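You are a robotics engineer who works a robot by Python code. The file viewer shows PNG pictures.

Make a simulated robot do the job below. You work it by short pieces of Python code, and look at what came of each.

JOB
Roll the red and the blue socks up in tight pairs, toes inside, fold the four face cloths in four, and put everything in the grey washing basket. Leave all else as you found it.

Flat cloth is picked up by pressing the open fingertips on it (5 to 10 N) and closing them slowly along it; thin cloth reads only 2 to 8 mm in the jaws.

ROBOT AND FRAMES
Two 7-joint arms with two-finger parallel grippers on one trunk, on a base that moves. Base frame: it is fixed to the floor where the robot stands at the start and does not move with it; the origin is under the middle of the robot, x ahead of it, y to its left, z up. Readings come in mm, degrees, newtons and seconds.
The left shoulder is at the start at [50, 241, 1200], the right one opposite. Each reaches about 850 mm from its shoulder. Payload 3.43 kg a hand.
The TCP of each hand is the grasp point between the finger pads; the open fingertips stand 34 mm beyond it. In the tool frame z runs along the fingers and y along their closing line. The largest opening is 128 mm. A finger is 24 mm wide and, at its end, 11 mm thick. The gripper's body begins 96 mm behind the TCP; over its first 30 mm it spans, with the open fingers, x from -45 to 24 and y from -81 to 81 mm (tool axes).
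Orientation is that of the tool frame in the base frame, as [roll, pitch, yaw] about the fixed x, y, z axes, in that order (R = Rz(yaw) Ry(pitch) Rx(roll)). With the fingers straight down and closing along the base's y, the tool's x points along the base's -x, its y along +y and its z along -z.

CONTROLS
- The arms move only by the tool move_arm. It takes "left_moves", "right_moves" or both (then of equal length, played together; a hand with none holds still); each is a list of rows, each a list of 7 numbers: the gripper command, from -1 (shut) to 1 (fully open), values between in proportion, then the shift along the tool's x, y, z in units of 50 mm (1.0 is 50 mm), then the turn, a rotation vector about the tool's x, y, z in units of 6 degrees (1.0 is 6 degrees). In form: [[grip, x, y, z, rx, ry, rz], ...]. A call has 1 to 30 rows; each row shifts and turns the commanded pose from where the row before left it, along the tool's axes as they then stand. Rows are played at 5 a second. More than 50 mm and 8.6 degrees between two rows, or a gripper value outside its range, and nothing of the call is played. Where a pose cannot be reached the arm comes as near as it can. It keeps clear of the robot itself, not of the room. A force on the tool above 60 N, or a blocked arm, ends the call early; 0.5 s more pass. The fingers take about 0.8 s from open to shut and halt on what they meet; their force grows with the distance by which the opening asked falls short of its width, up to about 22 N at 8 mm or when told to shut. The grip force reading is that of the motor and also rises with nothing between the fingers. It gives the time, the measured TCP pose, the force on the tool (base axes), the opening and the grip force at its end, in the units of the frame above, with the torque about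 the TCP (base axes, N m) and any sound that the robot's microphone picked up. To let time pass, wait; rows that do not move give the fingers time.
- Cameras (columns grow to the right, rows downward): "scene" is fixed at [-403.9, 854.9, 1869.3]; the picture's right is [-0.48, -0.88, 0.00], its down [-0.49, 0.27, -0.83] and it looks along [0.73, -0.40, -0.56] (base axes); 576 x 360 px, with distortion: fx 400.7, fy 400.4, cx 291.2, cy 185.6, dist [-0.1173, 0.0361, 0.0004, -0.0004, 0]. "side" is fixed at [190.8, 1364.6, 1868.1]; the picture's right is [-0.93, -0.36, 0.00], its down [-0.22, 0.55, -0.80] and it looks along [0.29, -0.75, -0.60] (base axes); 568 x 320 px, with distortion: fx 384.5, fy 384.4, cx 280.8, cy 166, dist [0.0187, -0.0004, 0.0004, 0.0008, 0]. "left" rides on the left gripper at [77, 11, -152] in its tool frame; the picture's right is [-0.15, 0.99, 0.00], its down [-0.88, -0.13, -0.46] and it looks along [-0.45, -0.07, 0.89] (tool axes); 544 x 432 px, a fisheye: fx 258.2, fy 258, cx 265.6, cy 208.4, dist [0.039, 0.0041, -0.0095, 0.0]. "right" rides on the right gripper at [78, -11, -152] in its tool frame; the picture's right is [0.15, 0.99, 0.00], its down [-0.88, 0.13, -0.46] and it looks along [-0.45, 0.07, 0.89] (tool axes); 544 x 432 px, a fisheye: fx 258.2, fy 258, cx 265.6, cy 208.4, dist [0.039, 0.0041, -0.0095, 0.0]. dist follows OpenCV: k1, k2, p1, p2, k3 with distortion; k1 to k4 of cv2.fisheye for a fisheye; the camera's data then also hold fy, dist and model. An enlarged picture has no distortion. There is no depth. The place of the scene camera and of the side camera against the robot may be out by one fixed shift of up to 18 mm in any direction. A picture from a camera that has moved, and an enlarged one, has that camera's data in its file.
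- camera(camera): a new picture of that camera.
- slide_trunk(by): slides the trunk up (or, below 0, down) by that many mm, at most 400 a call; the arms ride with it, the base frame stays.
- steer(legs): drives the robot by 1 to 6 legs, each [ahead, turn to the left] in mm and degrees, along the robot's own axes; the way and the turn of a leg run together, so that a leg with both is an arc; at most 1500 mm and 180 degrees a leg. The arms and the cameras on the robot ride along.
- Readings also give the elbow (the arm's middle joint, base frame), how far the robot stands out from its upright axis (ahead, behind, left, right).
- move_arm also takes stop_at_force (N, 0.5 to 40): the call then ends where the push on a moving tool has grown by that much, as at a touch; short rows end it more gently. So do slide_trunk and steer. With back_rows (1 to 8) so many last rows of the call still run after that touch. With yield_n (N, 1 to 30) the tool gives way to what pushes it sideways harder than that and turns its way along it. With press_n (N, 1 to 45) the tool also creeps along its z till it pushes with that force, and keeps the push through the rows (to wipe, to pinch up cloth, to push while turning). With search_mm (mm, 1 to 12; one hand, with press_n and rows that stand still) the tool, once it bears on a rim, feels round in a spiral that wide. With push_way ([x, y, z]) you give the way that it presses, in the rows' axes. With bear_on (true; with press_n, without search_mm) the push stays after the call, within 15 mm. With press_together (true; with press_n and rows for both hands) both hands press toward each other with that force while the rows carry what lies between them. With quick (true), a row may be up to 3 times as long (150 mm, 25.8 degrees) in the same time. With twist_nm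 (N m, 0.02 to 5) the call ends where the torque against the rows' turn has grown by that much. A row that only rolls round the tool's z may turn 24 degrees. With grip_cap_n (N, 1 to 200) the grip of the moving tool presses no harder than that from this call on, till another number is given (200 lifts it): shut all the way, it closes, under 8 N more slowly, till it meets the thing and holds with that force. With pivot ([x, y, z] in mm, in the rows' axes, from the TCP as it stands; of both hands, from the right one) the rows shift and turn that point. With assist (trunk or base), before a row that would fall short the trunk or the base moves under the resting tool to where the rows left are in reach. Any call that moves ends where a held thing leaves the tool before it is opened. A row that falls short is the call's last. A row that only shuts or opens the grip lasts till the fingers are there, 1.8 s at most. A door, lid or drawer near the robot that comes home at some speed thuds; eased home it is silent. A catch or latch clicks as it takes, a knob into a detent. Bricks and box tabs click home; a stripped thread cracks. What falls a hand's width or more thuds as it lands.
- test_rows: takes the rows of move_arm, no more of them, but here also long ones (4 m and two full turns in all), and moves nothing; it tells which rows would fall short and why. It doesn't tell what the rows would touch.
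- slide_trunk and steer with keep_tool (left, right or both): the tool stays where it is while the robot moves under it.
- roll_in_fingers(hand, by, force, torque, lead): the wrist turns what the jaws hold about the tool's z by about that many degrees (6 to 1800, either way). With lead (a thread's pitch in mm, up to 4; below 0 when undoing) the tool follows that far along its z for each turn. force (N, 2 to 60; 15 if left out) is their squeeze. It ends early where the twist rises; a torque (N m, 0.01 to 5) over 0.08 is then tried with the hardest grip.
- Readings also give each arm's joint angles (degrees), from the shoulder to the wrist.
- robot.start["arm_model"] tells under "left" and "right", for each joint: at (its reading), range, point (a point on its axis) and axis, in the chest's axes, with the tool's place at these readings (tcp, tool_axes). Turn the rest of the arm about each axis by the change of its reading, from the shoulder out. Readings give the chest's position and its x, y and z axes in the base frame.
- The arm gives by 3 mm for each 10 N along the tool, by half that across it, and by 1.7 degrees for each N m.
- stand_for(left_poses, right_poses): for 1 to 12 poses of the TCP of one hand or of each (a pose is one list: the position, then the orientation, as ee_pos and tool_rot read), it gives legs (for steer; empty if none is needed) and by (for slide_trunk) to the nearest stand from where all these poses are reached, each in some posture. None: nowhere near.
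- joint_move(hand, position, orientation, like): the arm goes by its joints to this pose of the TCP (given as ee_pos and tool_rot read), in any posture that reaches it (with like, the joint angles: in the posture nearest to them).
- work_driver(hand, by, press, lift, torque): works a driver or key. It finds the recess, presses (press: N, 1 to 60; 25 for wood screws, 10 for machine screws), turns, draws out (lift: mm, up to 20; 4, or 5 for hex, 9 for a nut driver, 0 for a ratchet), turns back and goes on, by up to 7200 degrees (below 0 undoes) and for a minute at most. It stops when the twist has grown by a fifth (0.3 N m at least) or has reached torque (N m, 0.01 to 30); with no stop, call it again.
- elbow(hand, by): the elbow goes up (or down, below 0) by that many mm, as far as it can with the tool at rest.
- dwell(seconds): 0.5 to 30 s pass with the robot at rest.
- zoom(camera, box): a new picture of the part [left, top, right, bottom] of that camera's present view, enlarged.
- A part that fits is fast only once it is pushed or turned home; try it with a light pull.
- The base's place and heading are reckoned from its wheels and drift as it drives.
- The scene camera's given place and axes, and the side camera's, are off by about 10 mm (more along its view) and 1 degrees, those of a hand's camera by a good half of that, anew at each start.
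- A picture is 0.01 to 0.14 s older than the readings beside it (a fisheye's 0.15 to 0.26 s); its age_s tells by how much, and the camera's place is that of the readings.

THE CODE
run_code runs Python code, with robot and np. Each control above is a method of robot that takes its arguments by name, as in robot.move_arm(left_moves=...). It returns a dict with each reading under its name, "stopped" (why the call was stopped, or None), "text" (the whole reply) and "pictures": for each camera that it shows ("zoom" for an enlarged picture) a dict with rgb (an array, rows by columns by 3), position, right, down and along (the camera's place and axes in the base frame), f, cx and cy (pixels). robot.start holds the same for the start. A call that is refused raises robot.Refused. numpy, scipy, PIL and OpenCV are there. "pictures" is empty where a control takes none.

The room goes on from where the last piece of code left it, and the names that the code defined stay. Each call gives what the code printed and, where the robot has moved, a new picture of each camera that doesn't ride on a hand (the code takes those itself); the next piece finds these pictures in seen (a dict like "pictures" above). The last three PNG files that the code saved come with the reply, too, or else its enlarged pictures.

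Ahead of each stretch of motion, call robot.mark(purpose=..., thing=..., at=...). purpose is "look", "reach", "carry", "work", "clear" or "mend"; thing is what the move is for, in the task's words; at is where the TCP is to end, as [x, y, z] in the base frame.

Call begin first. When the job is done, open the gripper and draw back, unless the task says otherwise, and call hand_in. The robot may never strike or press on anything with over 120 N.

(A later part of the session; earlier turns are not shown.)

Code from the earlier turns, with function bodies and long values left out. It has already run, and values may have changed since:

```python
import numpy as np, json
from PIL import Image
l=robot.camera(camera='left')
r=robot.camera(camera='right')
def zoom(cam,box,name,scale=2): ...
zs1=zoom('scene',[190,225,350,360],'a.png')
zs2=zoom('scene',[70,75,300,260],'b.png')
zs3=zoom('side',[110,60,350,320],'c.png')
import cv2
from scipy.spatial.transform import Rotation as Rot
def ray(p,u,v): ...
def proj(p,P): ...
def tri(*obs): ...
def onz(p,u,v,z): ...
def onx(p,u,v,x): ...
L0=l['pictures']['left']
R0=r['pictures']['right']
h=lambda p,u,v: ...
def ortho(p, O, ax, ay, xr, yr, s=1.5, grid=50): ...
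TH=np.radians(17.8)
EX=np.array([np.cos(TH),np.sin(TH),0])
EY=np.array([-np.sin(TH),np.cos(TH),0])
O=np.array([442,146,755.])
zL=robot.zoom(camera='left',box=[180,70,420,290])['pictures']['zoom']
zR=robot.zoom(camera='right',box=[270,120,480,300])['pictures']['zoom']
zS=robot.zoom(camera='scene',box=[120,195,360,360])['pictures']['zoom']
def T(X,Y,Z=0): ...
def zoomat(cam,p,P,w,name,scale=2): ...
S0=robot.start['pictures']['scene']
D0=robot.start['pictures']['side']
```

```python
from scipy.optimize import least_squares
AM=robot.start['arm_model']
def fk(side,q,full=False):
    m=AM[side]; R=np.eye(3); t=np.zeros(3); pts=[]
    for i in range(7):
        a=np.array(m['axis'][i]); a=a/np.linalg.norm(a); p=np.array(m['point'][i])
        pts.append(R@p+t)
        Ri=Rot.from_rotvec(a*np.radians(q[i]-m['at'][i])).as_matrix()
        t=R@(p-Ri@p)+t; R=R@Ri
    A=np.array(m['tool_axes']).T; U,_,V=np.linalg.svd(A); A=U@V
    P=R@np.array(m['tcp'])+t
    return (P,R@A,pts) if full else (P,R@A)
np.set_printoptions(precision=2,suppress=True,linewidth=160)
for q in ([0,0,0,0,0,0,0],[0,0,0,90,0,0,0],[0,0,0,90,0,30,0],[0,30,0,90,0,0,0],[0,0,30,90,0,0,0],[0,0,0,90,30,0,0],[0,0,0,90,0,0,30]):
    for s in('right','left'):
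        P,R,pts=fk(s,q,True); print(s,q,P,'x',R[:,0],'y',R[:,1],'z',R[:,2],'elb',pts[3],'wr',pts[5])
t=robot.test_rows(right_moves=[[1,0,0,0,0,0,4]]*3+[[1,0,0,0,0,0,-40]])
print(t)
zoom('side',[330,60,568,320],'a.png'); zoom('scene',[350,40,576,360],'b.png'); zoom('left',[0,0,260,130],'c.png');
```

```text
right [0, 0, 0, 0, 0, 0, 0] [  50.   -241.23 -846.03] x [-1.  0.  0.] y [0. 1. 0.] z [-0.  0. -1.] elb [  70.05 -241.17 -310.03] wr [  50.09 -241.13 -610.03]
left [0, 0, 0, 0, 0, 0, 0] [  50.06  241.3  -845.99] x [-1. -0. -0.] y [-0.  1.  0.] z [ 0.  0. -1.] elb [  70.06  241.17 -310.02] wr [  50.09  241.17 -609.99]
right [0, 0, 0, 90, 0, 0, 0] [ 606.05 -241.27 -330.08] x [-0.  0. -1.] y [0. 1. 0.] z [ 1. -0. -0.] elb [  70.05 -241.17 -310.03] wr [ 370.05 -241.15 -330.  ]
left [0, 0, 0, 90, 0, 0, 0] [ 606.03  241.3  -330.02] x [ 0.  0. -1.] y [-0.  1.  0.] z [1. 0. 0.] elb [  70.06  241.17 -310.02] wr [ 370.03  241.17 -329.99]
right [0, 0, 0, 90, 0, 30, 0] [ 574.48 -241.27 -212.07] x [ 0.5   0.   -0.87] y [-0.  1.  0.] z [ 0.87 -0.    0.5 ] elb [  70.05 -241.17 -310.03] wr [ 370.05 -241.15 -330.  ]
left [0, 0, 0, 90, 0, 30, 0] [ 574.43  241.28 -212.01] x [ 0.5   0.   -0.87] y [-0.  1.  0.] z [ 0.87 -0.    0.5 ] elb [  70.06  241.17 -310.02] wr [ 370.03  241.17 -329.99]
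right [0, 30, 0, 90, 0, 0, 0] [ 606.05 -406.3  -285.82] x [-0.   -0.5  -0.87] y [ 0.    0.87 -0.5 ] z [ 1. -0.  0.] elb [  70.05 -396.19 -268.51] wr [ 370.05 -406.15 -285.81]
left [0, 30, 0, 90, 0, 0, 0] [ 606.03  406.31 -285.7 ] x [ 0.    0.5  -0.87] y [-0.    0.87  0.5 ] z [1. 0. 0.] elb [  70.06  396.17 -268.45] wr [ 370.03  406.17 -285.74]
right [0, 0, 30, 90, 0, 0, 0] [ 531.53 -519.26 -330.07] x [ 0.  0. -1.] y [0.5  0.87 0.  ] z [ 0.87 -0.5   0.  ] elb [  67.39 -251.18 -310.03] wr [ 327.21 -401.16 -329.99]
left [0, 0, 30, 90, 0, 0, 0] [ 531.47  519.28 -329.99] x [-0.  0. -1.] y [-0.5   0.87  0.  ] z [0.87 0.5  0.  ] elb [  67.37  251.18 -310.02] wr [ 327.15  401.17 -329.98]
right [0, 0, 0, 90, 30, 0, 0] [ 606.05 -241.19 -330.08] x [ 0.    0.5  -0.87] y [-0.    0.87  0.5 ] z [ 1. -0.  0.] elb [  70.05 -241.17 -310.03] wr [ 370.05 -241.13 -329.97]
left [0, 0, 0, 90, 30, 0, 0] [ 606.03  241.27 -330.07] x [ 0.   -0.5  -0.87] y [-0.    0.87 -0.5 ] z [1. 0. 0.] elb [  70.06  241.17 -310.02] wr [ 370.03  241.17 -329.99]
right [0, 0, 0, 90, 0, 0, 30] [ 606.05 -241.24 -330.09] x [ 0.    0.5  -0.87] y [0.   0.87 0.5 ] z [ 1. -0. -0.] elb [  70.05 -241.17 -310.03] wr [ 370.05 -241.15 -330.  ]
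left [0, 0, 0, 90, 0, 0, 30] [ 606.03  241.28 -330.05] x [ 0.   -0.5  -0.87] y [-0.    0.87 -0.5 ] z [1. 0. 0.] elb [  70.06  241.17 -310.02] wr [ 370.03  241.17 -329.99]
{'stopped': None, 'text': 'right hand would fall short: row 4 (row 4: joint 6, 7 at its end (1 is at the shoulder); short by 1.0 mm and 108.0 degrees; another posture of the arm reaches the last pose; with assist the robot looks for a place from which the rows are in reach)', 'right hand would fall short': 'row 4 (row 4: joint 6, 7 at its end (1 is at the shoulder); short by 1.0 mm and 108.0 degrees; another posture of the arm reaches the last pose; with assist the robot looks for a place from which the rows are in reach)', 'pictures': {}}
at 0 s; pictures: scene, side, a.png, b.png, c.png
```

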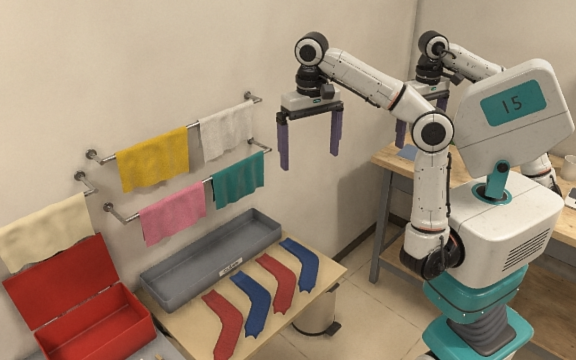

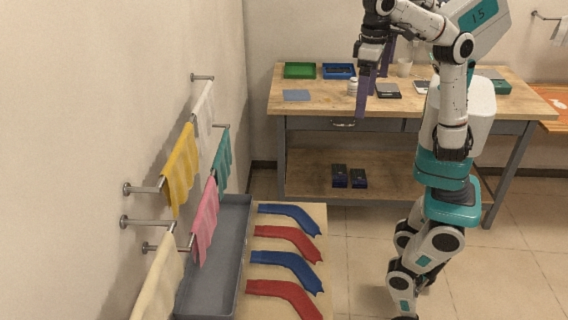

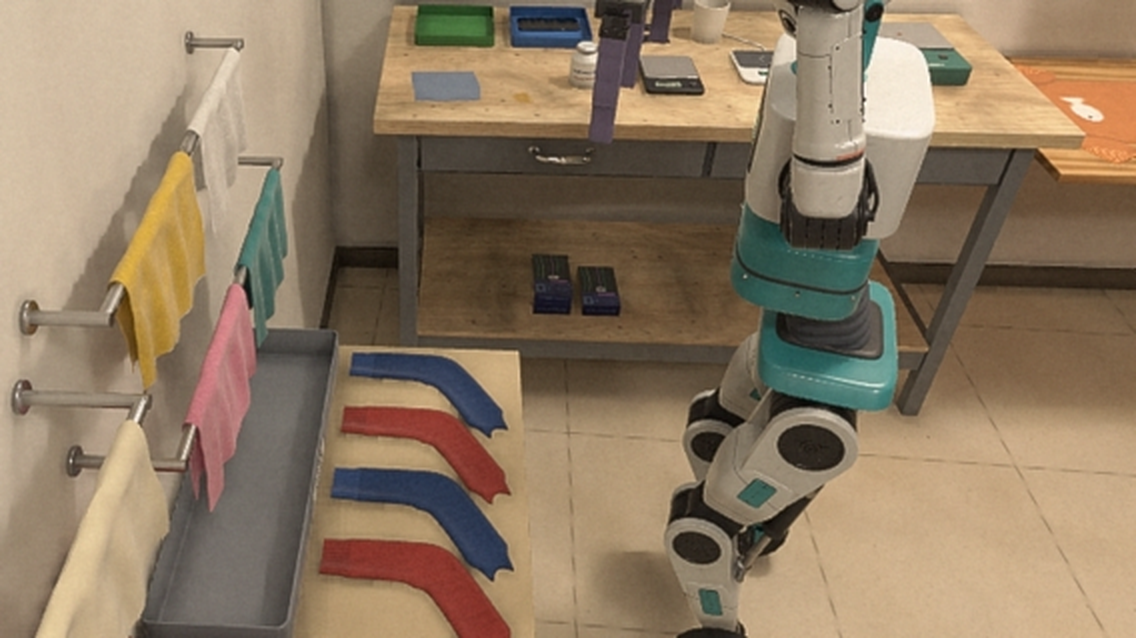

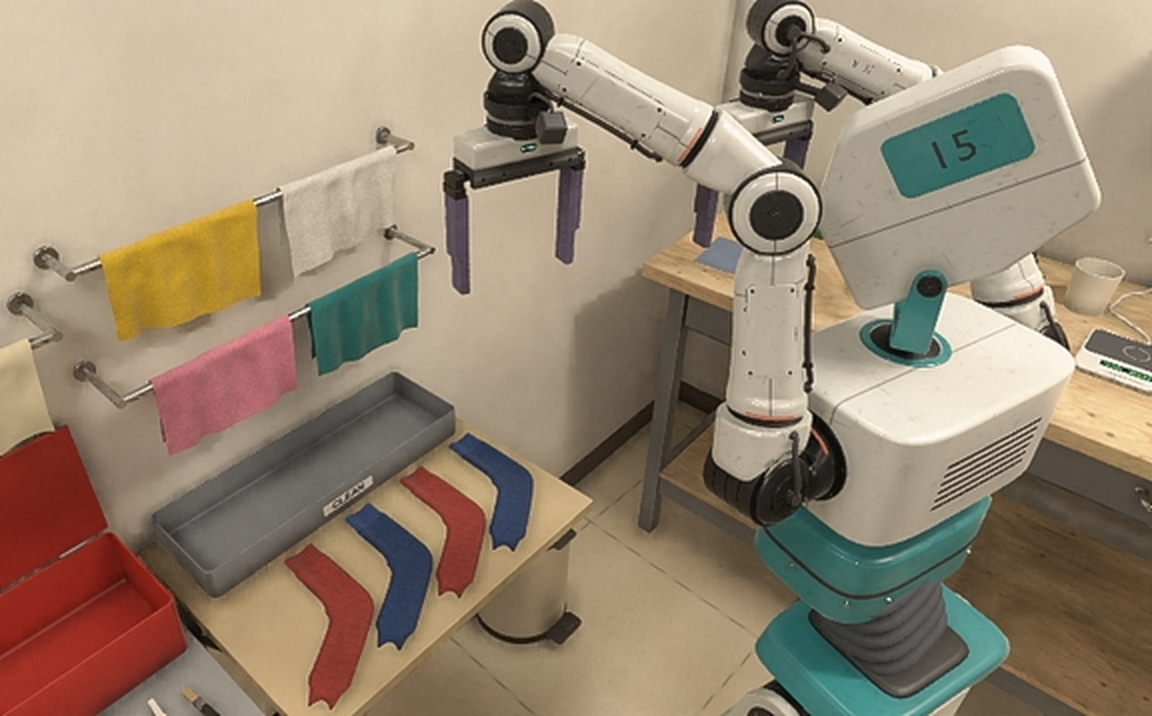

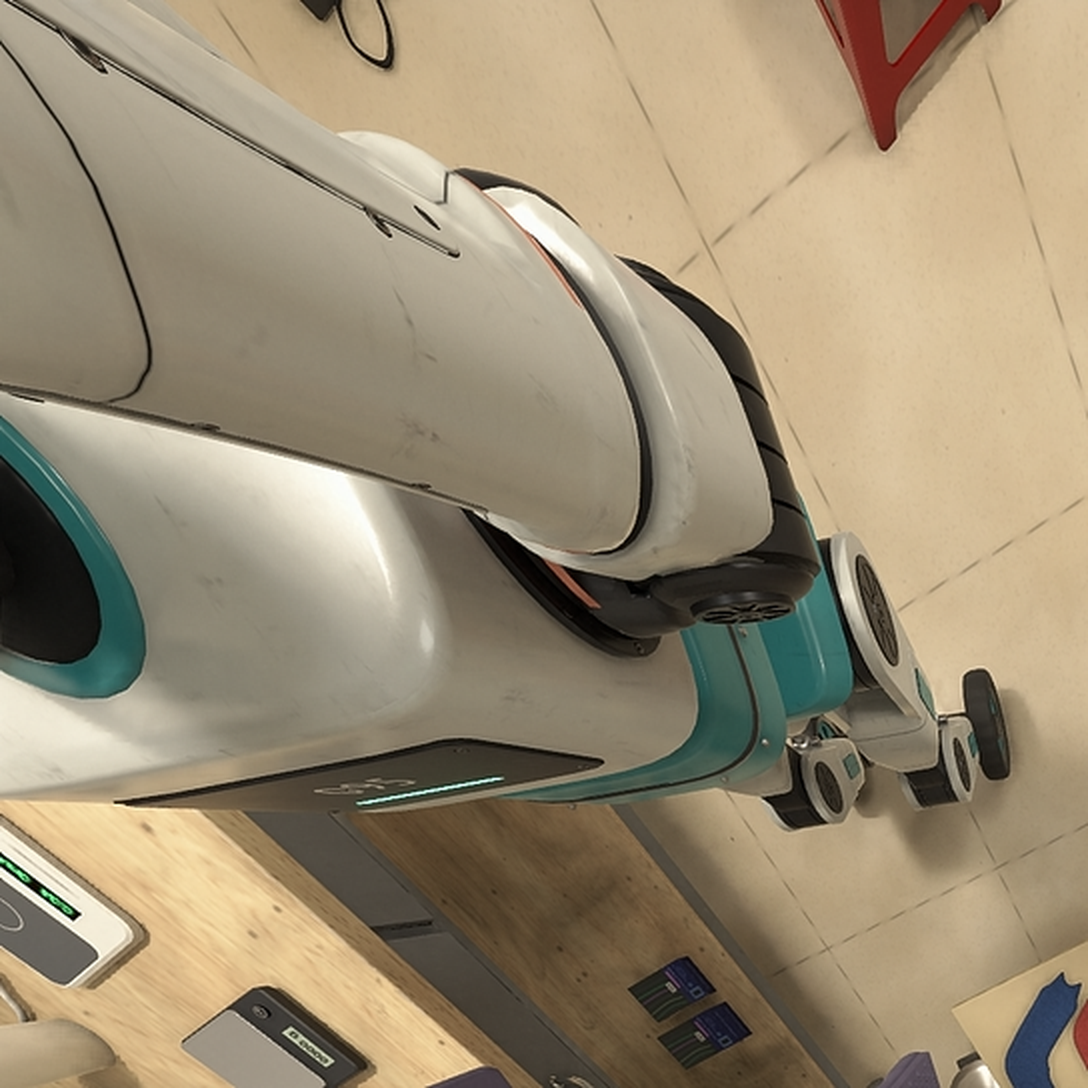

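```python
# exact nominal chain
def chain(side):
    s=1 if side=='left' else -1
    P,R,pts=fk(side,[0]*7,True)
    m=AM[side]; axes=[]; Rr=np.eye(3)
    for i in range(7):
        a=np.array(m['axis'][i]); a/=np.linalg.norm(a)
        axes.append(np.round(Rr@a)); Rr=Rr@Rot.from_rotvec(a*np.radians(-m['at'][i])).as_matrix()
    y=241.2*s
    pts=[[50,y,0],[50,y,0],[50,y,0],[70,y,-310],[50,y,-400],[50,y,-610],[50,y,-665]]
    return np.array(axes),np.array(pts,float),np.array([50,y,-846.]),np.diag([-1.,1,-1])
CH={s:chain(s) for s in('left','right')}
LIM=np.array(AM['left']['range'])
def rod(a,th):
    K=np.array([[0,-a[2],a[1]],[a[2],0,-a[0]],[-a[1],a[0],0]]); return np.eye(3)+np.sin(th)*K+(1-np.cos(th))*K@K
def FK(side,q,full=False):
    ax,pt,tcp,A=CH[side]; R=np.eye(3); t=np.zeros(3); pts=[]; axs=[]
    for i in range(7):
        pts.append(R@pt[i]+t); axs.append(R@ax[i])
        Ri=rod(ax[i],np.radians(q[i])); t=R@(pt[i]-Ri@pt[i])+t; R=R@Ri
    return (R@tcp+t,R@A,pts,axs) if full else (R@tcp+t,R@A)
for s in('left','right'):
    print(CH[s][0].tolist()); P,R=FK(s,robot.start[s+'_joint angles']); print(P+np.array(robot.start['chest position']),robot.start[s+'_ee_pos'],Rot.from_matrix(R).as_euler('xyz',degrees=True))
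Image.fromarray(ortho(L0,[442,146,0],EX,EY,(-1300,500),(-600,1400),s=0.5,grid=200)).save('a.png')
Image.fromarray(ortho(D0,[442,146,0],EX,EY,(-1300,500),(-600,1400),s=0.5,grid=200)).save('b.png')
```

```text
[[0.0, -1.0, 0.0], [1.0, 0.0, 0.0], [-0.0, -0.0, 1.0], [0.0, -1.0, -0.0], [-0.0, -0.0, 1.0], [0.0, -1.0, -0.0], [-0.0, -0.0, 1.0]]
[ 310.68  405.87 1412.89] [310.7, 405.6, 1413.1] [ 179.88    0.18 -179.99]
[[0.0, -1.0, 0.0], [-1.0, 0.0, -0.0], [0.0, -0.0, -1.0], [-0.0, -1.0, -0.0], [0.0, -0.0, -1.0], [-0.0, -1.0, -0.0], [-0.0, 0.0, -1.0]]
[ 299.79   56.23 1382.8 ] [299.7, 56.4, 1382.7] [179.88  -0.06 179.89]
at 0 s; pictures: a.png, b.png
```

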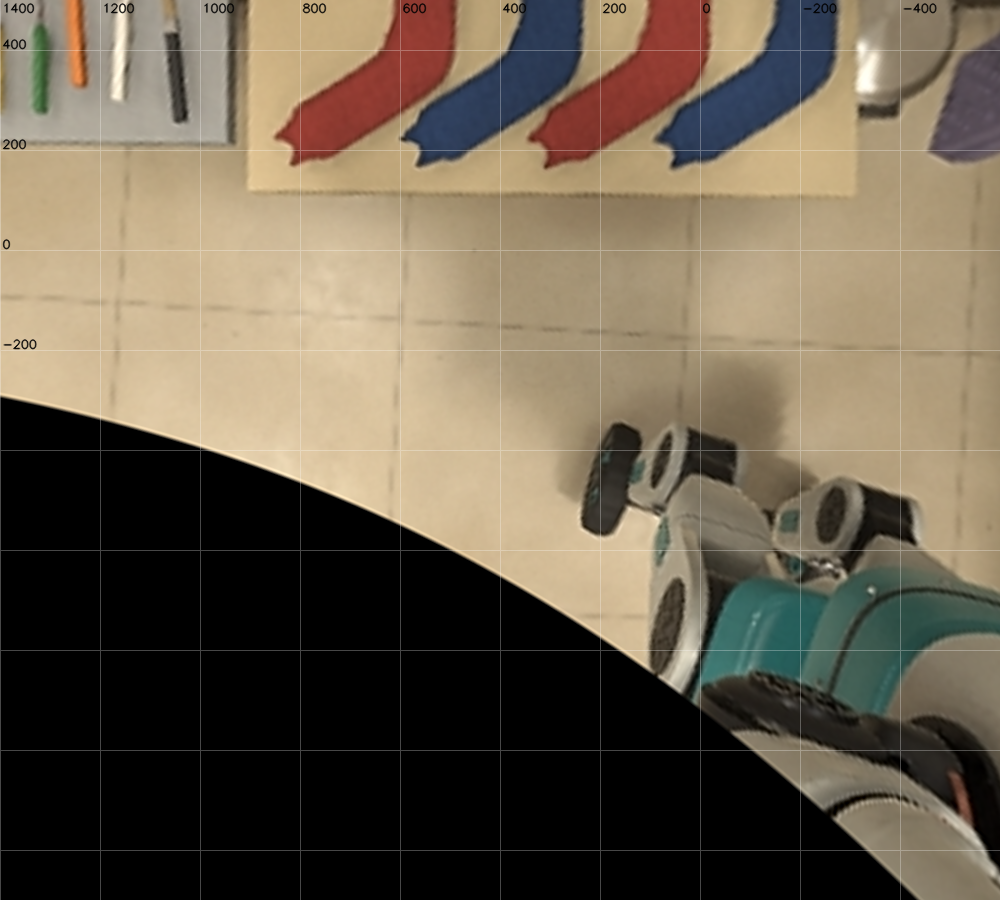

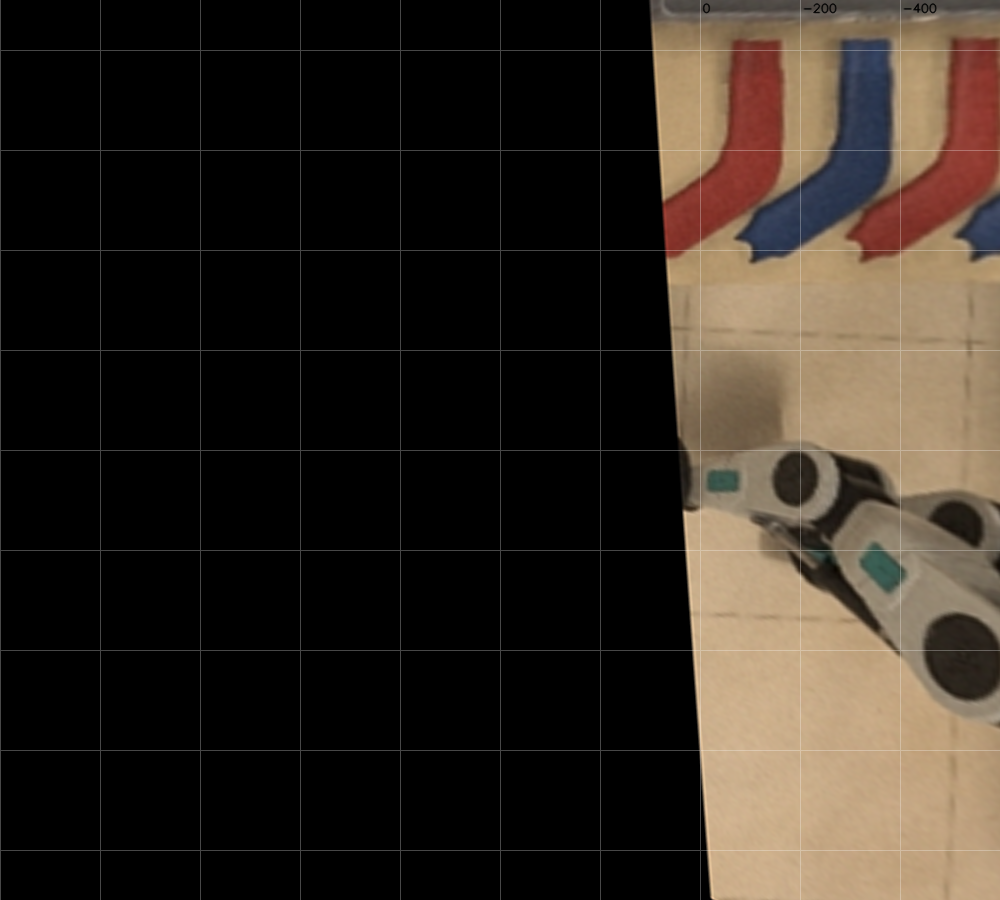

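```python
def unit(v): v=np.array(v,float); return v/np.linalg.norm(v)
def IKall(side,P,R,psis=np.arange(-180,180,5)):
    # P,R in chest axes
    s=1 if side=='left' else -1
    S=np.array([50,241.2*s,0]); W=P-236*R[:,2]; d=np.linalg.norm(W-S)
    a=np.hypot(20,310); b=np.hypot(20,300); c=(d*d-a*a-b*b)/(2*a*b)
    if abs(c)>1: return []
    off=np.arctan2(20,310)+np.arctan2(20,300)
    q4=np.arccos(c)+off
    if not(LIM[3,0]<=np.degrees(q4)<=LIM[3,1]): return []
    R4=rod([0,-1,0],q4); E0=np.array([20,0,-310.]); W0=E0+R4@np.array([-20,0,-300.])
    u=unit(W-S); u0=unit(W0); v0=unit(E0-u0*(E0@u0)); B0=np.stack([u0,v0,np.cross(u0,v0)],1)
    dn=np.array([-0.3,0,-1.]); dn=unit(dn-u*(dn@u)); out=np.cross(u,dn)*s
    sols=[]
    for ps in psis:
        v=dn*np.cos(np.radians(ps))+out*np.sin(np.radians(ps))
        Rs=np.stack([u,v,np.cross(u,v)],1)@B0.T
        e=Rot.from_matrix(Rs).as_euler('YXZ',degrees=True)
        Rw=(Rs@R4).T@R@np.diag([-1.,1,-1])
        w=Rot.from_matrix(Rw).as_euler('ZYZ',degrees=True)
        for e1 in (e,np.array([e[0]+180,180-e[1],e[2]+180])):
            for w1 in (w,np.array([w[0]+180,-w[1],w[2]+180])):
                q=np.array([-e1[0],s*e1[1],s*e1[2],np.degrees(q4),s*w1[0],-w1[1],s*w1[2]]); q=(q+180)%360-180
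                if np.all(q>=LIM[:,0])&np.all(q<=LIM[:,1]): sols.append((ps,q,S+Rs@E0))
    return sols
import warnings; warnings.filterwarnings('ignore')
def margin(q): return min((q-LIM[:,0]).min(),(LIM[:,1]-q).min())
def frame(z,x):
    z=unit(z); x=np.array(x,float); x=unit(x-z*(x@z)); return np.stack([x,np.cross(z,x),z],1)
def dirv(yaw,pitch): # pitch>0 is down
    y,p=np.radians([yaw,pitch]); return np.array([np.cos(y)*np.cos(p),np.sin(y)*np.cos(p),-np.sin(p)])
def show(side,Pt,R,st=(-310,320),zc=1200,step=15):
    P=np.array([Pt[0]-st[0],Pt[1]-st[1],Pt[2]+755-zc],float)
    so=IKall(side,P,R,np.arange(-30,150,step))
    print(side,Pt)
    for ps,q,E in so: print('   ',ps,q.round(0),'elb',E.round(0),'m',round(margin(q)), np.abs(FK(side,q)[0]-P).max().round(1))
Rp=frame(dirv(30,12),[0,0,1])
show('right',[51,174,18],Rp); show('right',[51,305,18],Rp)
```

```text
right [51, 174, 18]
    -15 [-34. -13.  15. 107.  88. -47.  75.] elb [-102. -174. -262.] m 10 0.0
    -15 [ -34.  -13.   15.  107.  -92.   47. -105.] elb [-102. -174. -262.] m 10 0.0
    0 [-36.  -2.   5. 107.  97. -35.  74.] elb [-115. -233. -263.] m 21 0.0
    0 [ -36.   -2.    5.  107.  -83.   35. -106.] elb [-115. -233. -263.] m 21 0.0
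    15 [-36.  10.  -4. 107. 112. -23.  68.] elb [-113. -294. -259.] m 30 0.0
    15 [ -36.   10.   -4.  107.  -68.   23. -112.] elb [-113. -294. -259.] m 30 0.0
    30 [-34.  22. -14. 107. 143. -13.  44.] elb [ -96. -352. -251.] m 21 0.0
    30 [ -34.   22.  -14.  107.  -37.   13. -136.] elb [ -96. -352. -251.] m 32 0.0
    45 [ -30.   33.  -25.  107. -151.  -12.  -14.] elb [ -65. -403. -239.] m 13 0.0
    45 [-30.  33. -25. 107.  29.  12. 166.] elb [ -65. -403. -239.] m 6 0.0
    60 [ -22.   43.  -39.  107. -115.  -21.  -43.] elb [ -22. -444. -224.] m 37 0.0
    60 [-22.  43. -39. 107.  65.  21. 137.] elb [ -22. -444. -224.] m 35 0.0
    60 [ 158.  137.  141.  107. -115.  -21.  -43.] elb [ -22. -444. -224.] m 6 0.0
    60 [158. 137. 141. 107.  65.  21. 137.] elb [ -22. -444. -224.] m 6 0.0
    75 [ -8.  51. -58. 107. -99. -33. -51.] elb [  30. -471. -208.] m 37 0.0
    75 [ -8.  51. -58. 107.  81.  33. 129.] elb [  30. -471. -208.] m 37 0.0
    90 [ 10.  55. -82. 107. -89. -45. -52.] elb [  87. -484. -190.] m 37 0.0
    90 [ 10.  55. -82. 107.  91.  45. 128.] elb [  87. -484. -190.] m 37 0.0
    105 [  31.   54. -108.  107.  -81.  -58.  -51.] elb [ 145. -481. -173.] m 37 0.0
    105 [  31.   54. -108.  107.   99.   58.  129.] elb [ 145. -481. -173.] m 37 0.0
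    120 [  47.   48. -130.  107.  -74.  -70.  -48.] elb [ 201. -462. -158.] m 17 0.0
    120 [  47.   48. -130.  107.  106.   70.  132.] elb [ 201. -462. -158.] m 17 0.0
    135 [  58.   39. -147.  107.  -66.  -81.  -44.] elb [ 251. -429. -145.] m 0 0.0
    135 [  58.   39. -147.  107.  114.   81.  136.] elb [ 251. -429. -145.] m 0 0.0
right [51, 305, 18]
    -30 [-36. -16.  -8. 103.  88. -27.  66.] elb [-111. -156. -252.] m 7 0.0
    -30 [ -36.  -16.   -8.  103.  -92.   27. -114.] elb [-111. -156. -252.] m 7 0.0
    -15 [-34.  -4. -17. 103.  99. -15.  64.] elb [-106. -213. -267.] m 19 0.0
    -15 [ -34.   -4.  -17.  103.  -81.   15. -116.] elb [-106. -213. -267.] m 19 0.0
    0 [-30.   7. -27. 103. 149.  -4.  22.] elb [ -87. -268. -278.] m 15 0.0
    0 [ -30.    7.  -27.  103.  -31.    4. -158.] elb [ -87. -268. -278.] m 14 0.0
    15 [ -23.   16.  -37.  103. -105.  -11.  -74.] elb [ -54. -317. -283.] m 39 0.0
    15 [-23.  16. -37. 103.  75.  11. 106.] elb [ -54. -317. -283.] m 39 0.0
    30 [-15.  25. -50. 103. -91. -23. -80.] elb [ -11. -357. -282.] m 41 0.0
    30 [-15.  25. -50. 103.  89.  23. 100.] elb [ -11. -357. -282.] m 41 0.0
    45 [ -4.  31. -65. 103. -83. -35. -79.] elb [  40. -386. -275.] m 41 0.0
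    45 [ -4.  31. -65. 103.  97.  35. 101.] elb [  40. -386. -275.] m 41 0.0
    60 [  9.  34. -81. 103. -76. -46. -75.] elb [  97. -400. -263.] m 41 0.0
    60 [  9.  34. -81. 103. 104.  46. 105.] elb [  97. -400. -263.] m 41 0.0
    75 [ 23.  34. -99. 103. -70. -58. -71.] elb [ 153. -400. -246.] m 41 0.0
    75 [ 23.  34. -99. 103. 110.  58. 109.] elb [ 153. -400. -246.] m 41 0.0
    90 [  37.   31. -116.  103.  -63.  -69.  -66.] elb [ 207. -386. -226.] m 31 0.0
    90 [  37.   31. -116.  103.  117.   69.  114.] elb [ 207. -386. -226.] m 31 0.0
    105 [  48.   25. -130.  103.  -56.  -79.  -59.] elb [ 254. -357. -204.] m 17 0.0
    105 [  48.   25. -130.  103.  124.   79.  121.] elb [ 254. -357. -204.] m 17 0.0
    120 [  56.   16. -143.  103.  -48.  -88.  -52.] elb [ 291. -317. -181.] m 4 0.0
    120 [  56.   16. -143.  103.  132.   88.  128.] elb [ 291. -317. -181.] m 4 0.0
at 0 s; pictures: none, as the robot has not moved
```

```python
tgt=T(-315,320)[:2]; cur=np.array(robot.start['robot x, y, heading'][:2]); hd=robot.start['robot x, y, heading'][2]
d=tgt-cur; a1=np.degrees(np.arctan2(d[1],d[0])); legs=[[0,a1-hd],[float(np.linalg.norm(d)),0],[0,17.9-a1]]
print(legs)
robot.mark(purpose='reach',thing='blue socks',at=[float(v) for v in T(-315+310,320+405,658)])
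res=robot.steer(legs=legs)
print(res['text'])
l1=robot.camera(camera='left')['pictures']['left']; r1=robot.camera(camera='right')['pictures']['right']
Image.fromarray(l1['rgb']).resize((1088,864),Image.LANCZOS).save('a.png')
Image.fromarray(r1['rgb']).resize((1088,864),Image.LANCZOS).save('b.png')
```

```text
[[0, np.float64(82.58700909630402)], [357.8986729949296, 0], [0, np.float64(-64.78700909630402)]]
time_s: 8.7
left_ee_pos: [218.8, 835.2, 1413.4]
left_tool_rot: [179.9, 0.2, -161.8]
left_ft_force: [1.0, 0.5, 1.2]
left_torque: [-0.11, 0.01, 0.09]
left_finger_gap: 127.8
left_gripper_force: 0.1
left_joint angles: [169.4, -5.8, 129.1, 61.6, 13.1, 115.3, 135.6]
left_elbow: [94.0, 603.0, 1503.0]
right_ee_pos: [317.9, 499.5, 1382.4]
right_tool_rot: [179.9, 0.0, -162.0]
right_ft_force: [-0.9, -1.5, 1.9]
right_torque: [-0.01, -0.12, -0.03]
right_finger_gap: 127.8
right_gripper_force: 0.1
right_joint angles: [154.7, -7.6, -101.7, 49.6, -25.7, 115.1, -114.2]
right_elbow: [281.0, 238.0, 1474.0]
trunk travel left (down, up): [-372.0, 29.0]
robot x, y, heading: [49.0, 351.6, 18.2]
stands out: [360.0, 280.0, 490.0, 300.0]
chest position: [50.3, 352.4, 1200.4]
chest axes: [[0.9503, 0.3114, 0.0001], [-0.3114, 0.9503, -0.0003], [-0.0002, 0.0002, 1.0]]
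at 9 s; pictures: scene, side, a.png, b.png
```

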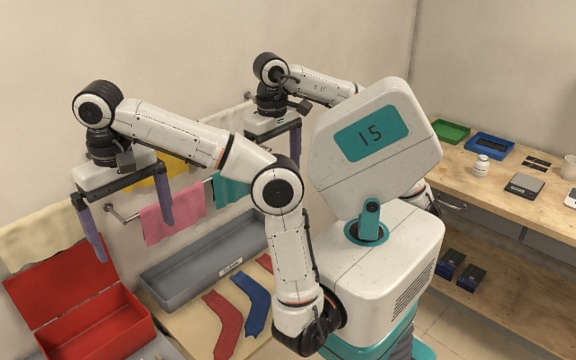

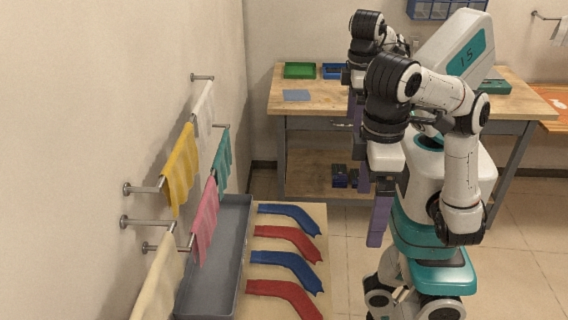

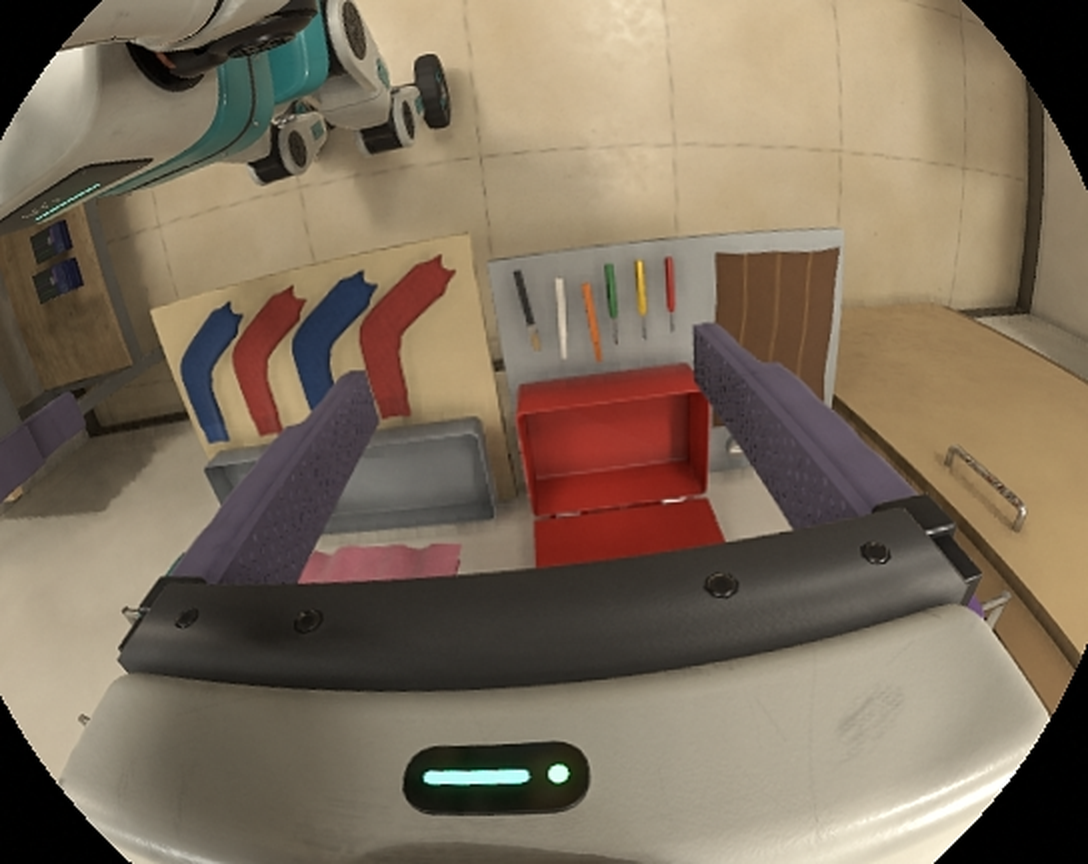

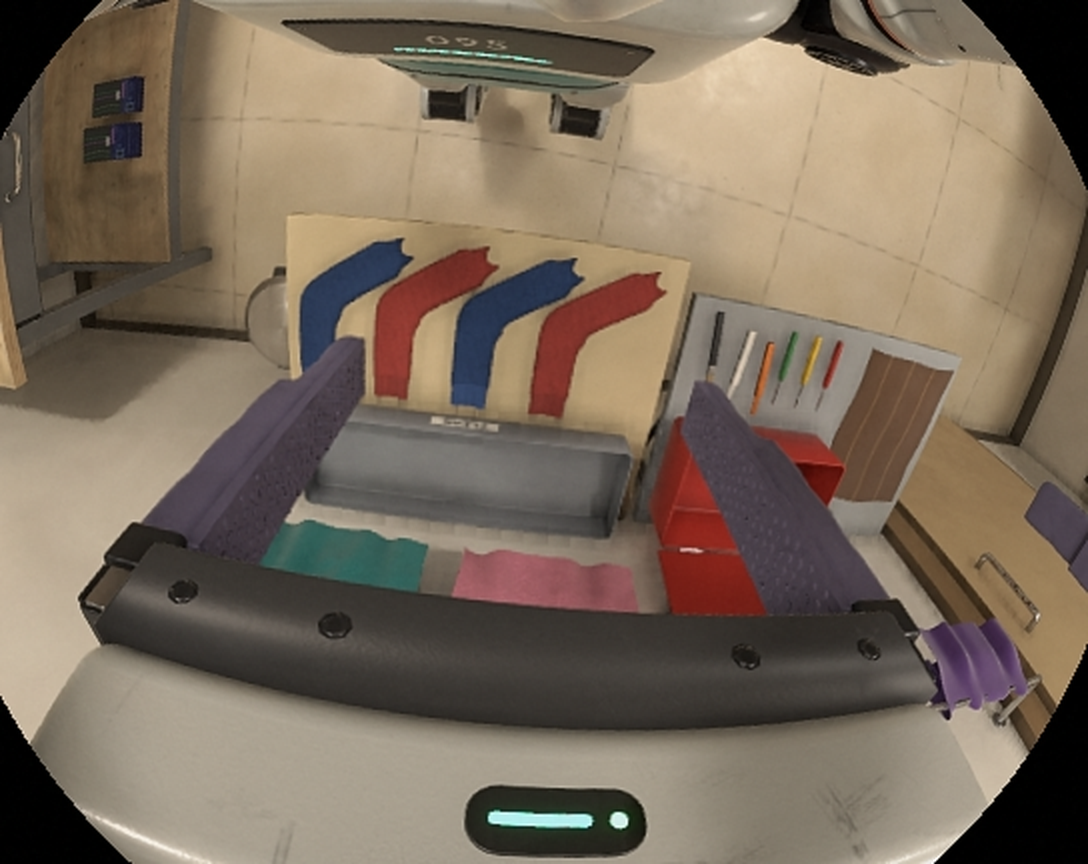

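```python
zL1=robot.zoom(camera='left',box=[65,105,275,280])['pictures']['zoom']
zR1=robot.zoom(camera='right',box=[135,95,360,280])['pictures']['zoom']
Image.fromarray(ortho(zL1,O,EX,EY,(-50,620),(-50,700))).save('a.png')
Image.fromarray(ortho(zR1,O,EX,EY,(-50,620),(-50,700))).save('b.png')
print({a:(b if a!='rgb' else b.shape) for a,b in zR1.items()})
```

```text
{'position': array([ 247.6,  464.8, 1534.9]), 'right': array([-0.45,  0.9 ,  0.  ]), 'down': array([0.8 , 0.4 , 0.46]), 'along': array([ 0.41,  0.2 , -0.89]), 'f': 549.8, 'cx': 321.1, 'cy': 326.8, 'age_s': 0.168, 'rgb': (544, 544, 3)}
at 9 s; pictures: a.png, b.png
```

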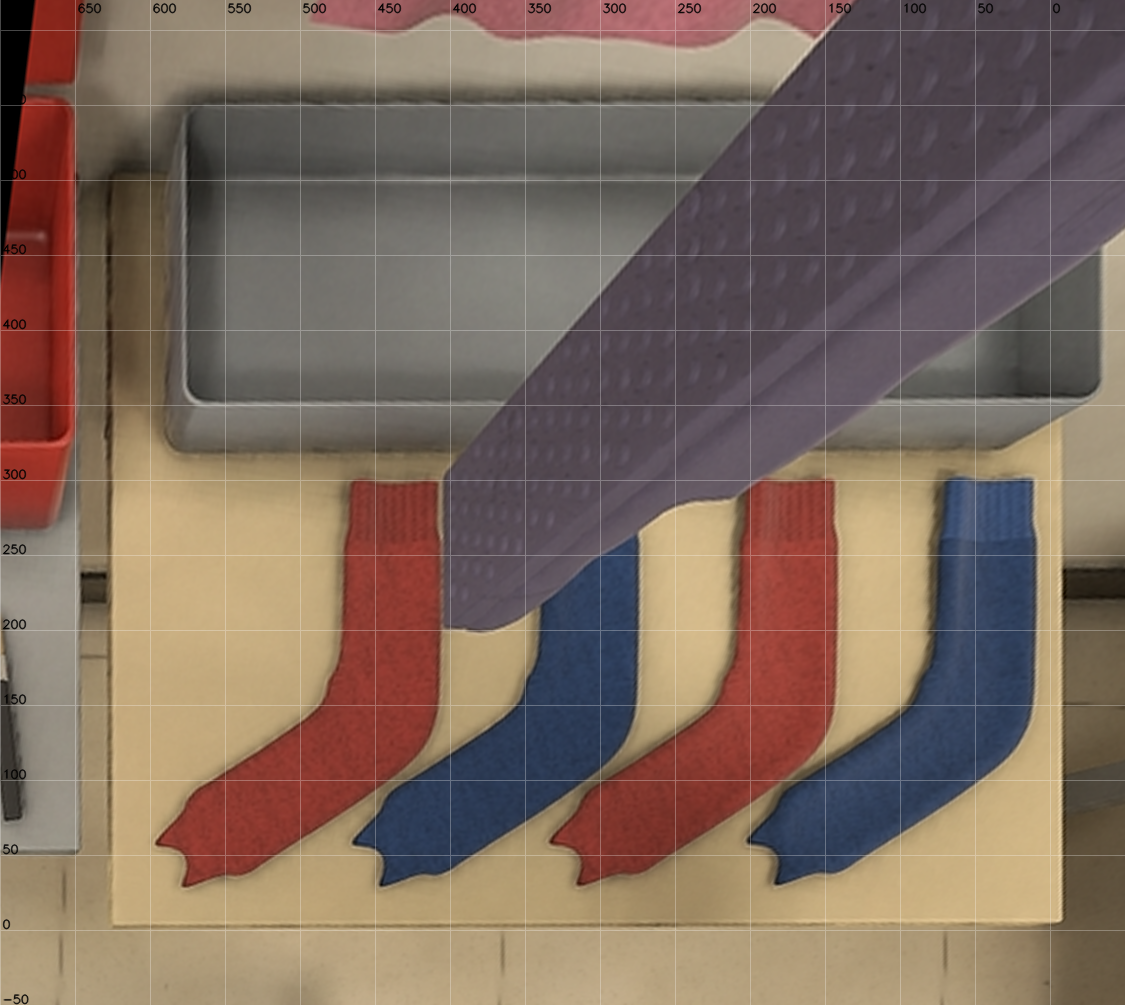

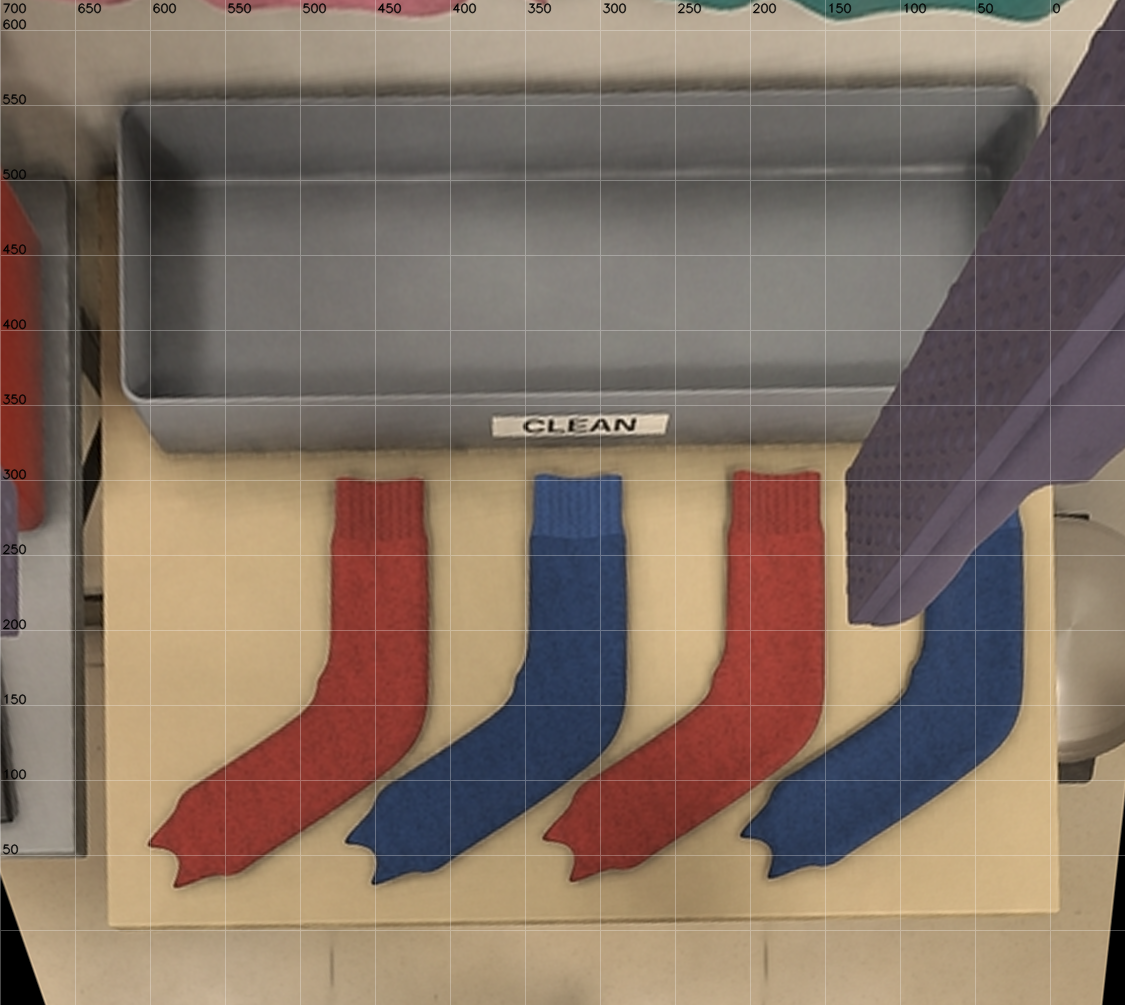

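```python
from scipy.interpolate import PchipInterpolator
from scipy.spatial.transform import Slerp
RT=np.stack([EX,EY,[0,0,1]],1)
ST=dict(res); GR={'left':128.,'right':128.}
def upd(r):
    global ST
    ST.update({k:v for k,v in r.items() if k!='pictures'}); return r
def pose(side):
    P=np.array(ST[side+'_ee_pos'],float); R=Rot.from_euler('xyz',ST[side+'_tool_rot'],degrees=True).as_matrix()
    return RT.T@(P-O), RT.T@R
def W(p): return [float(v) for v in O+RT@np.array(p,float)]
def WE(r): return [float(v) for v in Rot.from_matrix(RT@r).as_euler('xyz',degrees=True)]
def ang(A,B): return np.degrees(np.linalg.norm(Rot.from_matrix(A.T@B).as_rotvec()))
def cost(side,wps,v,w,start=None):
    p0,r0=start or pose(side); ps=[p0]+[np.array(x[0],float) for x in wps]; rs=[r0]+[x[1] for x in wps]
    return np.array([max(np.linalg.norm(ps[i+1]-ps[i])/v,ang(rs[i],rs[i+1])/w,1e-3) for i in range(len(wps))])
def path(side,wps,v=40,w=7.5,n=None,c=None,start=None,ease=True,g0=None):
    p0,r0=start or pose(side); ps=np.array([p0]+[np.array(x[0],float) for x in wps]); rs=[r0]+[x[1] for x in wps]
    gs=[GR[side] if g0 is None else g0]+[x[2] for x in wps]
    if c is None: c=cost(side,wps,v,w,start)
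    s=np.r_[0,np.cumsum(c)]
    if n is None: n=int(np.ceil(s[-1]+(1 if ease and s[-1]>2 else 0)))
    wt=np.ones(n)
    if ease and n>3: wt[0]=wt[-1]=0.5
    u=np.clip(np.cumsum(wt)/wt.sum()*s[-1],0,s[-1])
    Pi=PchipInterpolator(s,ps)(u); Ri=Slerp(s,Rot.from_matrix(np.array(rs)))(u).as_matrix(); Gi=np.interp(u,s,gs)
    return list(zip(Pi,Ri,Gi))
def rows(side,poses,start=None):
    p,r=start or pose(side); out=[]
    for P,R,g in poses:
        d=r.T@(P-p)/50; w=np.degrees(Rot.from_matrix(r.T@R).as_rotvec())/6
        out.append([float(np.clip(g/64-1,-1,1))]+[float(x) for x in d]+[float(x) for x in w]); p,r=P,R
    return out
def rep(r=None):
    r=r or ST
    for s in('left','right'):
        p,R=pose(s); print(s[0].upper(),'p',p.round(1),'z',R[:,2].round(2),'x',R[:,0].round(2),'F',(RT.T@np.array(ST[s+'_ft_force'])).round(1),'gap',ST[s+'_finger_gap'],'gf',ST[s+'_gripper_force'],'q',np.array(ST[s+'_joint angles']).round(0))
    print('t',ST['time_s'],'stopped',r.get('stopped'),'chest',ST['chest position'],{k:v for k,v in r.items() if k not in robot.start and k!='pictures'})
def test(L=None,R=None):
    kw={}
    if L: kw['left_moves']=rows('left',L)[:30]
    if R: kw['right_moves']=rows('right',R)[:30]
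    t=robot.test_rows(**kw)['text']; print('test',len(L or R),'rows:',t); return t
def go(L=None,R=None,quiet=False,**kw):
    n=len(L or R)
    for i in range(0,n,30):
        k=dict(kw)
        if L: k['left_moves']=rows('left',L[i:i+30])
        if R: k['right_moves']=rows('right',R[i:i+30])
        r=upd(robot.move_arm(**k))
        if L: GR['left']=L[i:i+30][-1][2]
        if R: GR['right']=R[i:i+30][-1][2]
        if r['stopped']: break
    if not quiet: rep(r)
    return r
def both(wl,wr,v=40,w=7.5,sync=True):
    cl=cost('left',wl,v,w); cr=cost('right',wr,v,w)
    if sync and len(cl)==len(cr): cl=cr=np.maximum(cl,cr)
    n=int(np.ceil(max(cl.sum(),cr.sum())+1))
    return path('left',wl,c=cl,n=n),path('right',wr,c=cr,n=n)
def mark(purpose,thing,p): robot.mark(purpose=purpose,thing=thing,at=W(p))
def chest():
    return RT.T@(np.array(ST['chest position'])-O), RT.T@np.array(ST['chest axes']).T
def iks(side,p,r,psis=np.arange(-30,150,15),pr=True):
    c,A=chest(); so=IKall(side,A.T@(np.array(p,float)-c),A.T@r,psis)
    if pr:
        print(side,np.array(p))
        for ps,q,E in so: print('   ',ps,q.round(0),'elb',(A@E+c).round(0),'m',round(margin(q)))
    return so
def down(yaw,tilt=0,tyaw=None):
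    # fingers down, camera toward yaw+180; tilt leans the fingers toward tyaw
    r=frame([0,0,-1],-dirv(yaw,0))
    if tilt:
        t=dirv(yaw if tyaw is None else tyaw,0); r=rod(np.cross([0,0,-1],t),np.radians(tilt))@r
    return r
rep(); print(chest())
iks('left',[58,565,40],down(32));
Rp=frame(dirv(30,12),[0,0,1])
for Y in (174,305,436): print(Y,robot.stand_for(right_poses=[W([51,Y,18])+WE(Rp)])['text'])
test(L=path('left',[([58,565,130],down(32),36),([58,565,36],down(32),36)]));
```

```text
L p [ -1.8 724.4 658.4] z [ 0.  0. -1.] x [-1.   -0.01 -0.  ] F [1.1 0.2 1.2] gap 127.8 gf 0.1 q [169.  -6. 129.  62.  13. 115. 136.]
R p [-10.1 374.5 627.4] z [-0.  0. -1.] x [-1. -0.  0.] F [-1.3 -1.2  1.9] gap 127.8 gf 0.1 q [ 155.   -8. -102.   50.  -26.  115. -114.]
t 8.7 stopped None chest [50.3, 352.4, 1200.4] {}
(array([-309.85,  316.26,  445.4 ]), array([[ 1.  , -0.01, -0.  ],
       [ 0.01,  1.  ,  0.  ],
       [ 0.  , -0.  ,  1.  ]]))
left [ 58 565  40]
    30 [   9.   25.  -17.  115.   29. -114.   59.] elb [-197.  683.  169.] m 1
    30 [   9.   25.  -17.  115. -151.  114. -121.] elb [-197.  683.  169.] m 1
    45 [  15.   36.  -28.  115.   41. -107.   70.] elb [-179.  735.  203.] m 8
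    45 [  15.   36.  -28.  115. -139.  107. -110.] elb [-179.  735.  203.] m 8
    60 [ 25.  47. -43. 115.  51. -98.  79.] elb [-156.  774.  249.] m 17
    60 [  25.   47.  -43.  115. -129.   98. -101.] elb [-156.  774.  249.] m 17
    75 [ 40.  54. -64. 115.  59. -87.  87.] elb [-129.  799.  301.] m 28
    75 [  40.   54.  -64.  115. -121.   87.  -93.] elb [-129.  799.  301.] m 28
    90 [ 62.  57. -90. 115.  66. -76.  93.] elb [-99. 808. 358.] m 29
    90 [  62.   57.  -90.  115. -114.   76.  -87.] elb [-99. 808. 358.] m 29
    105 [  83.   54. -116.  115.   72.  -64.   98.] elb [-69. 800. 414.] m 29
    105 [  83.   54. -116.  115. -108.   64.  -82.] elb [-69. 800. 414.] m 29
    120 [  99.   47. -137.  115.   77.  -51.  102.] elb [-41. 776. 466.] m 10
    120 [  99.   47. -137.  115. -103.   51.  -78.] elb [-41. 776. 466.] m 10
174 legs: []
by: 0.0
305 legs: []
by: 0.0
436 legs: []
by: 0.0
test 18 rows: left hand would fall short: row 4, 5, 6, 7, 8, 9, 10, 11, 12, 13, 14, 15, 16, 17, 18 (row 4: the arm would meet the robot's body; short by 35.0 mm and 2.0 degrees; another posture of the arm reaches the last pose; with assist the robot looks for a place from which the rows are in reach)
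at 9 s; pictures: scene, side
```

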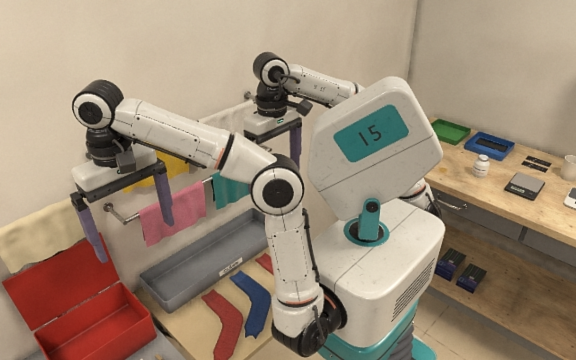

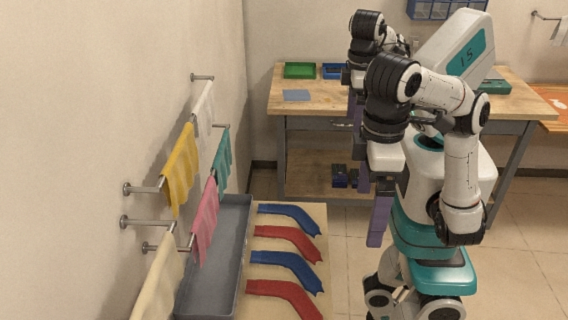

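```python
def jm(side,p,r,like=None,quiet=False):
    kw=dict(hand=side,position=W(p),orientation=WE(r))
    if like is not None: kw['like']=[float(x) for x in like]
    o=upd(robot.joint_move(**kw))
    if not quiet: rep(o)
    return o
def cam(side): return robot.camera(camera=side)['pictures'][side]
def save(p,name,s=2):
    im=Image.fromarray(p['rgb'] if isinstance(p,dict) else p); im.resize((int(im.width*s),int(im.height*s)),Image.LANCZOS).save(name)
so=iks('left',[58,565,124],down(32),[75,90])
mark('reach','red socks',[58,565,124])
try:
    jm('left',[58,565,124],down(32),like=[x for x in so if x[1][5]<0][0][1])
    l2=cam('left'); save(l2,'a.png')
except robot.Refused as e: print('refused',e)
```

```text
left [ 58 565 124]
    75 [ 51.  57. -62. 122.  70. -96.  90.] elb [-115.  810.  337.] m 19
    75 [  51.   57.  -62.  122. -110.   96.  -90.] elb [-115.  810.  337.] m 19
    90 [ 75.  60. -90. 122.  77. -83.  94.] elb [-98. 819. 401.] m 22
    90 [  75.   60.  -90.  122. -103.   83.  -86.] elb [-98. 819. 401.] m 22
L p [ 58.1 564.6 123.6] z [ 0. -0. -1.] x [-0.85 -0.53 -0.  ] F [0.  1.4 0.5] gap 127.8 gf 0.1 q [ 50.  57. -60. 122.  69. -96.  90.]
R p [ -9.9 374.  627.3] z [-0.  0. -1.] x [-1. -0.  0.] F [-1.   0.5  0.2] gap 127.8 gf 0.0 q [ 154.   -8. -101.   50.  -26.  115. -114.]
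t 19.1 stopped None chest [50.5, 352.1, 1201.0] {}
at 19 s; pictures: scene, side, a.png
```

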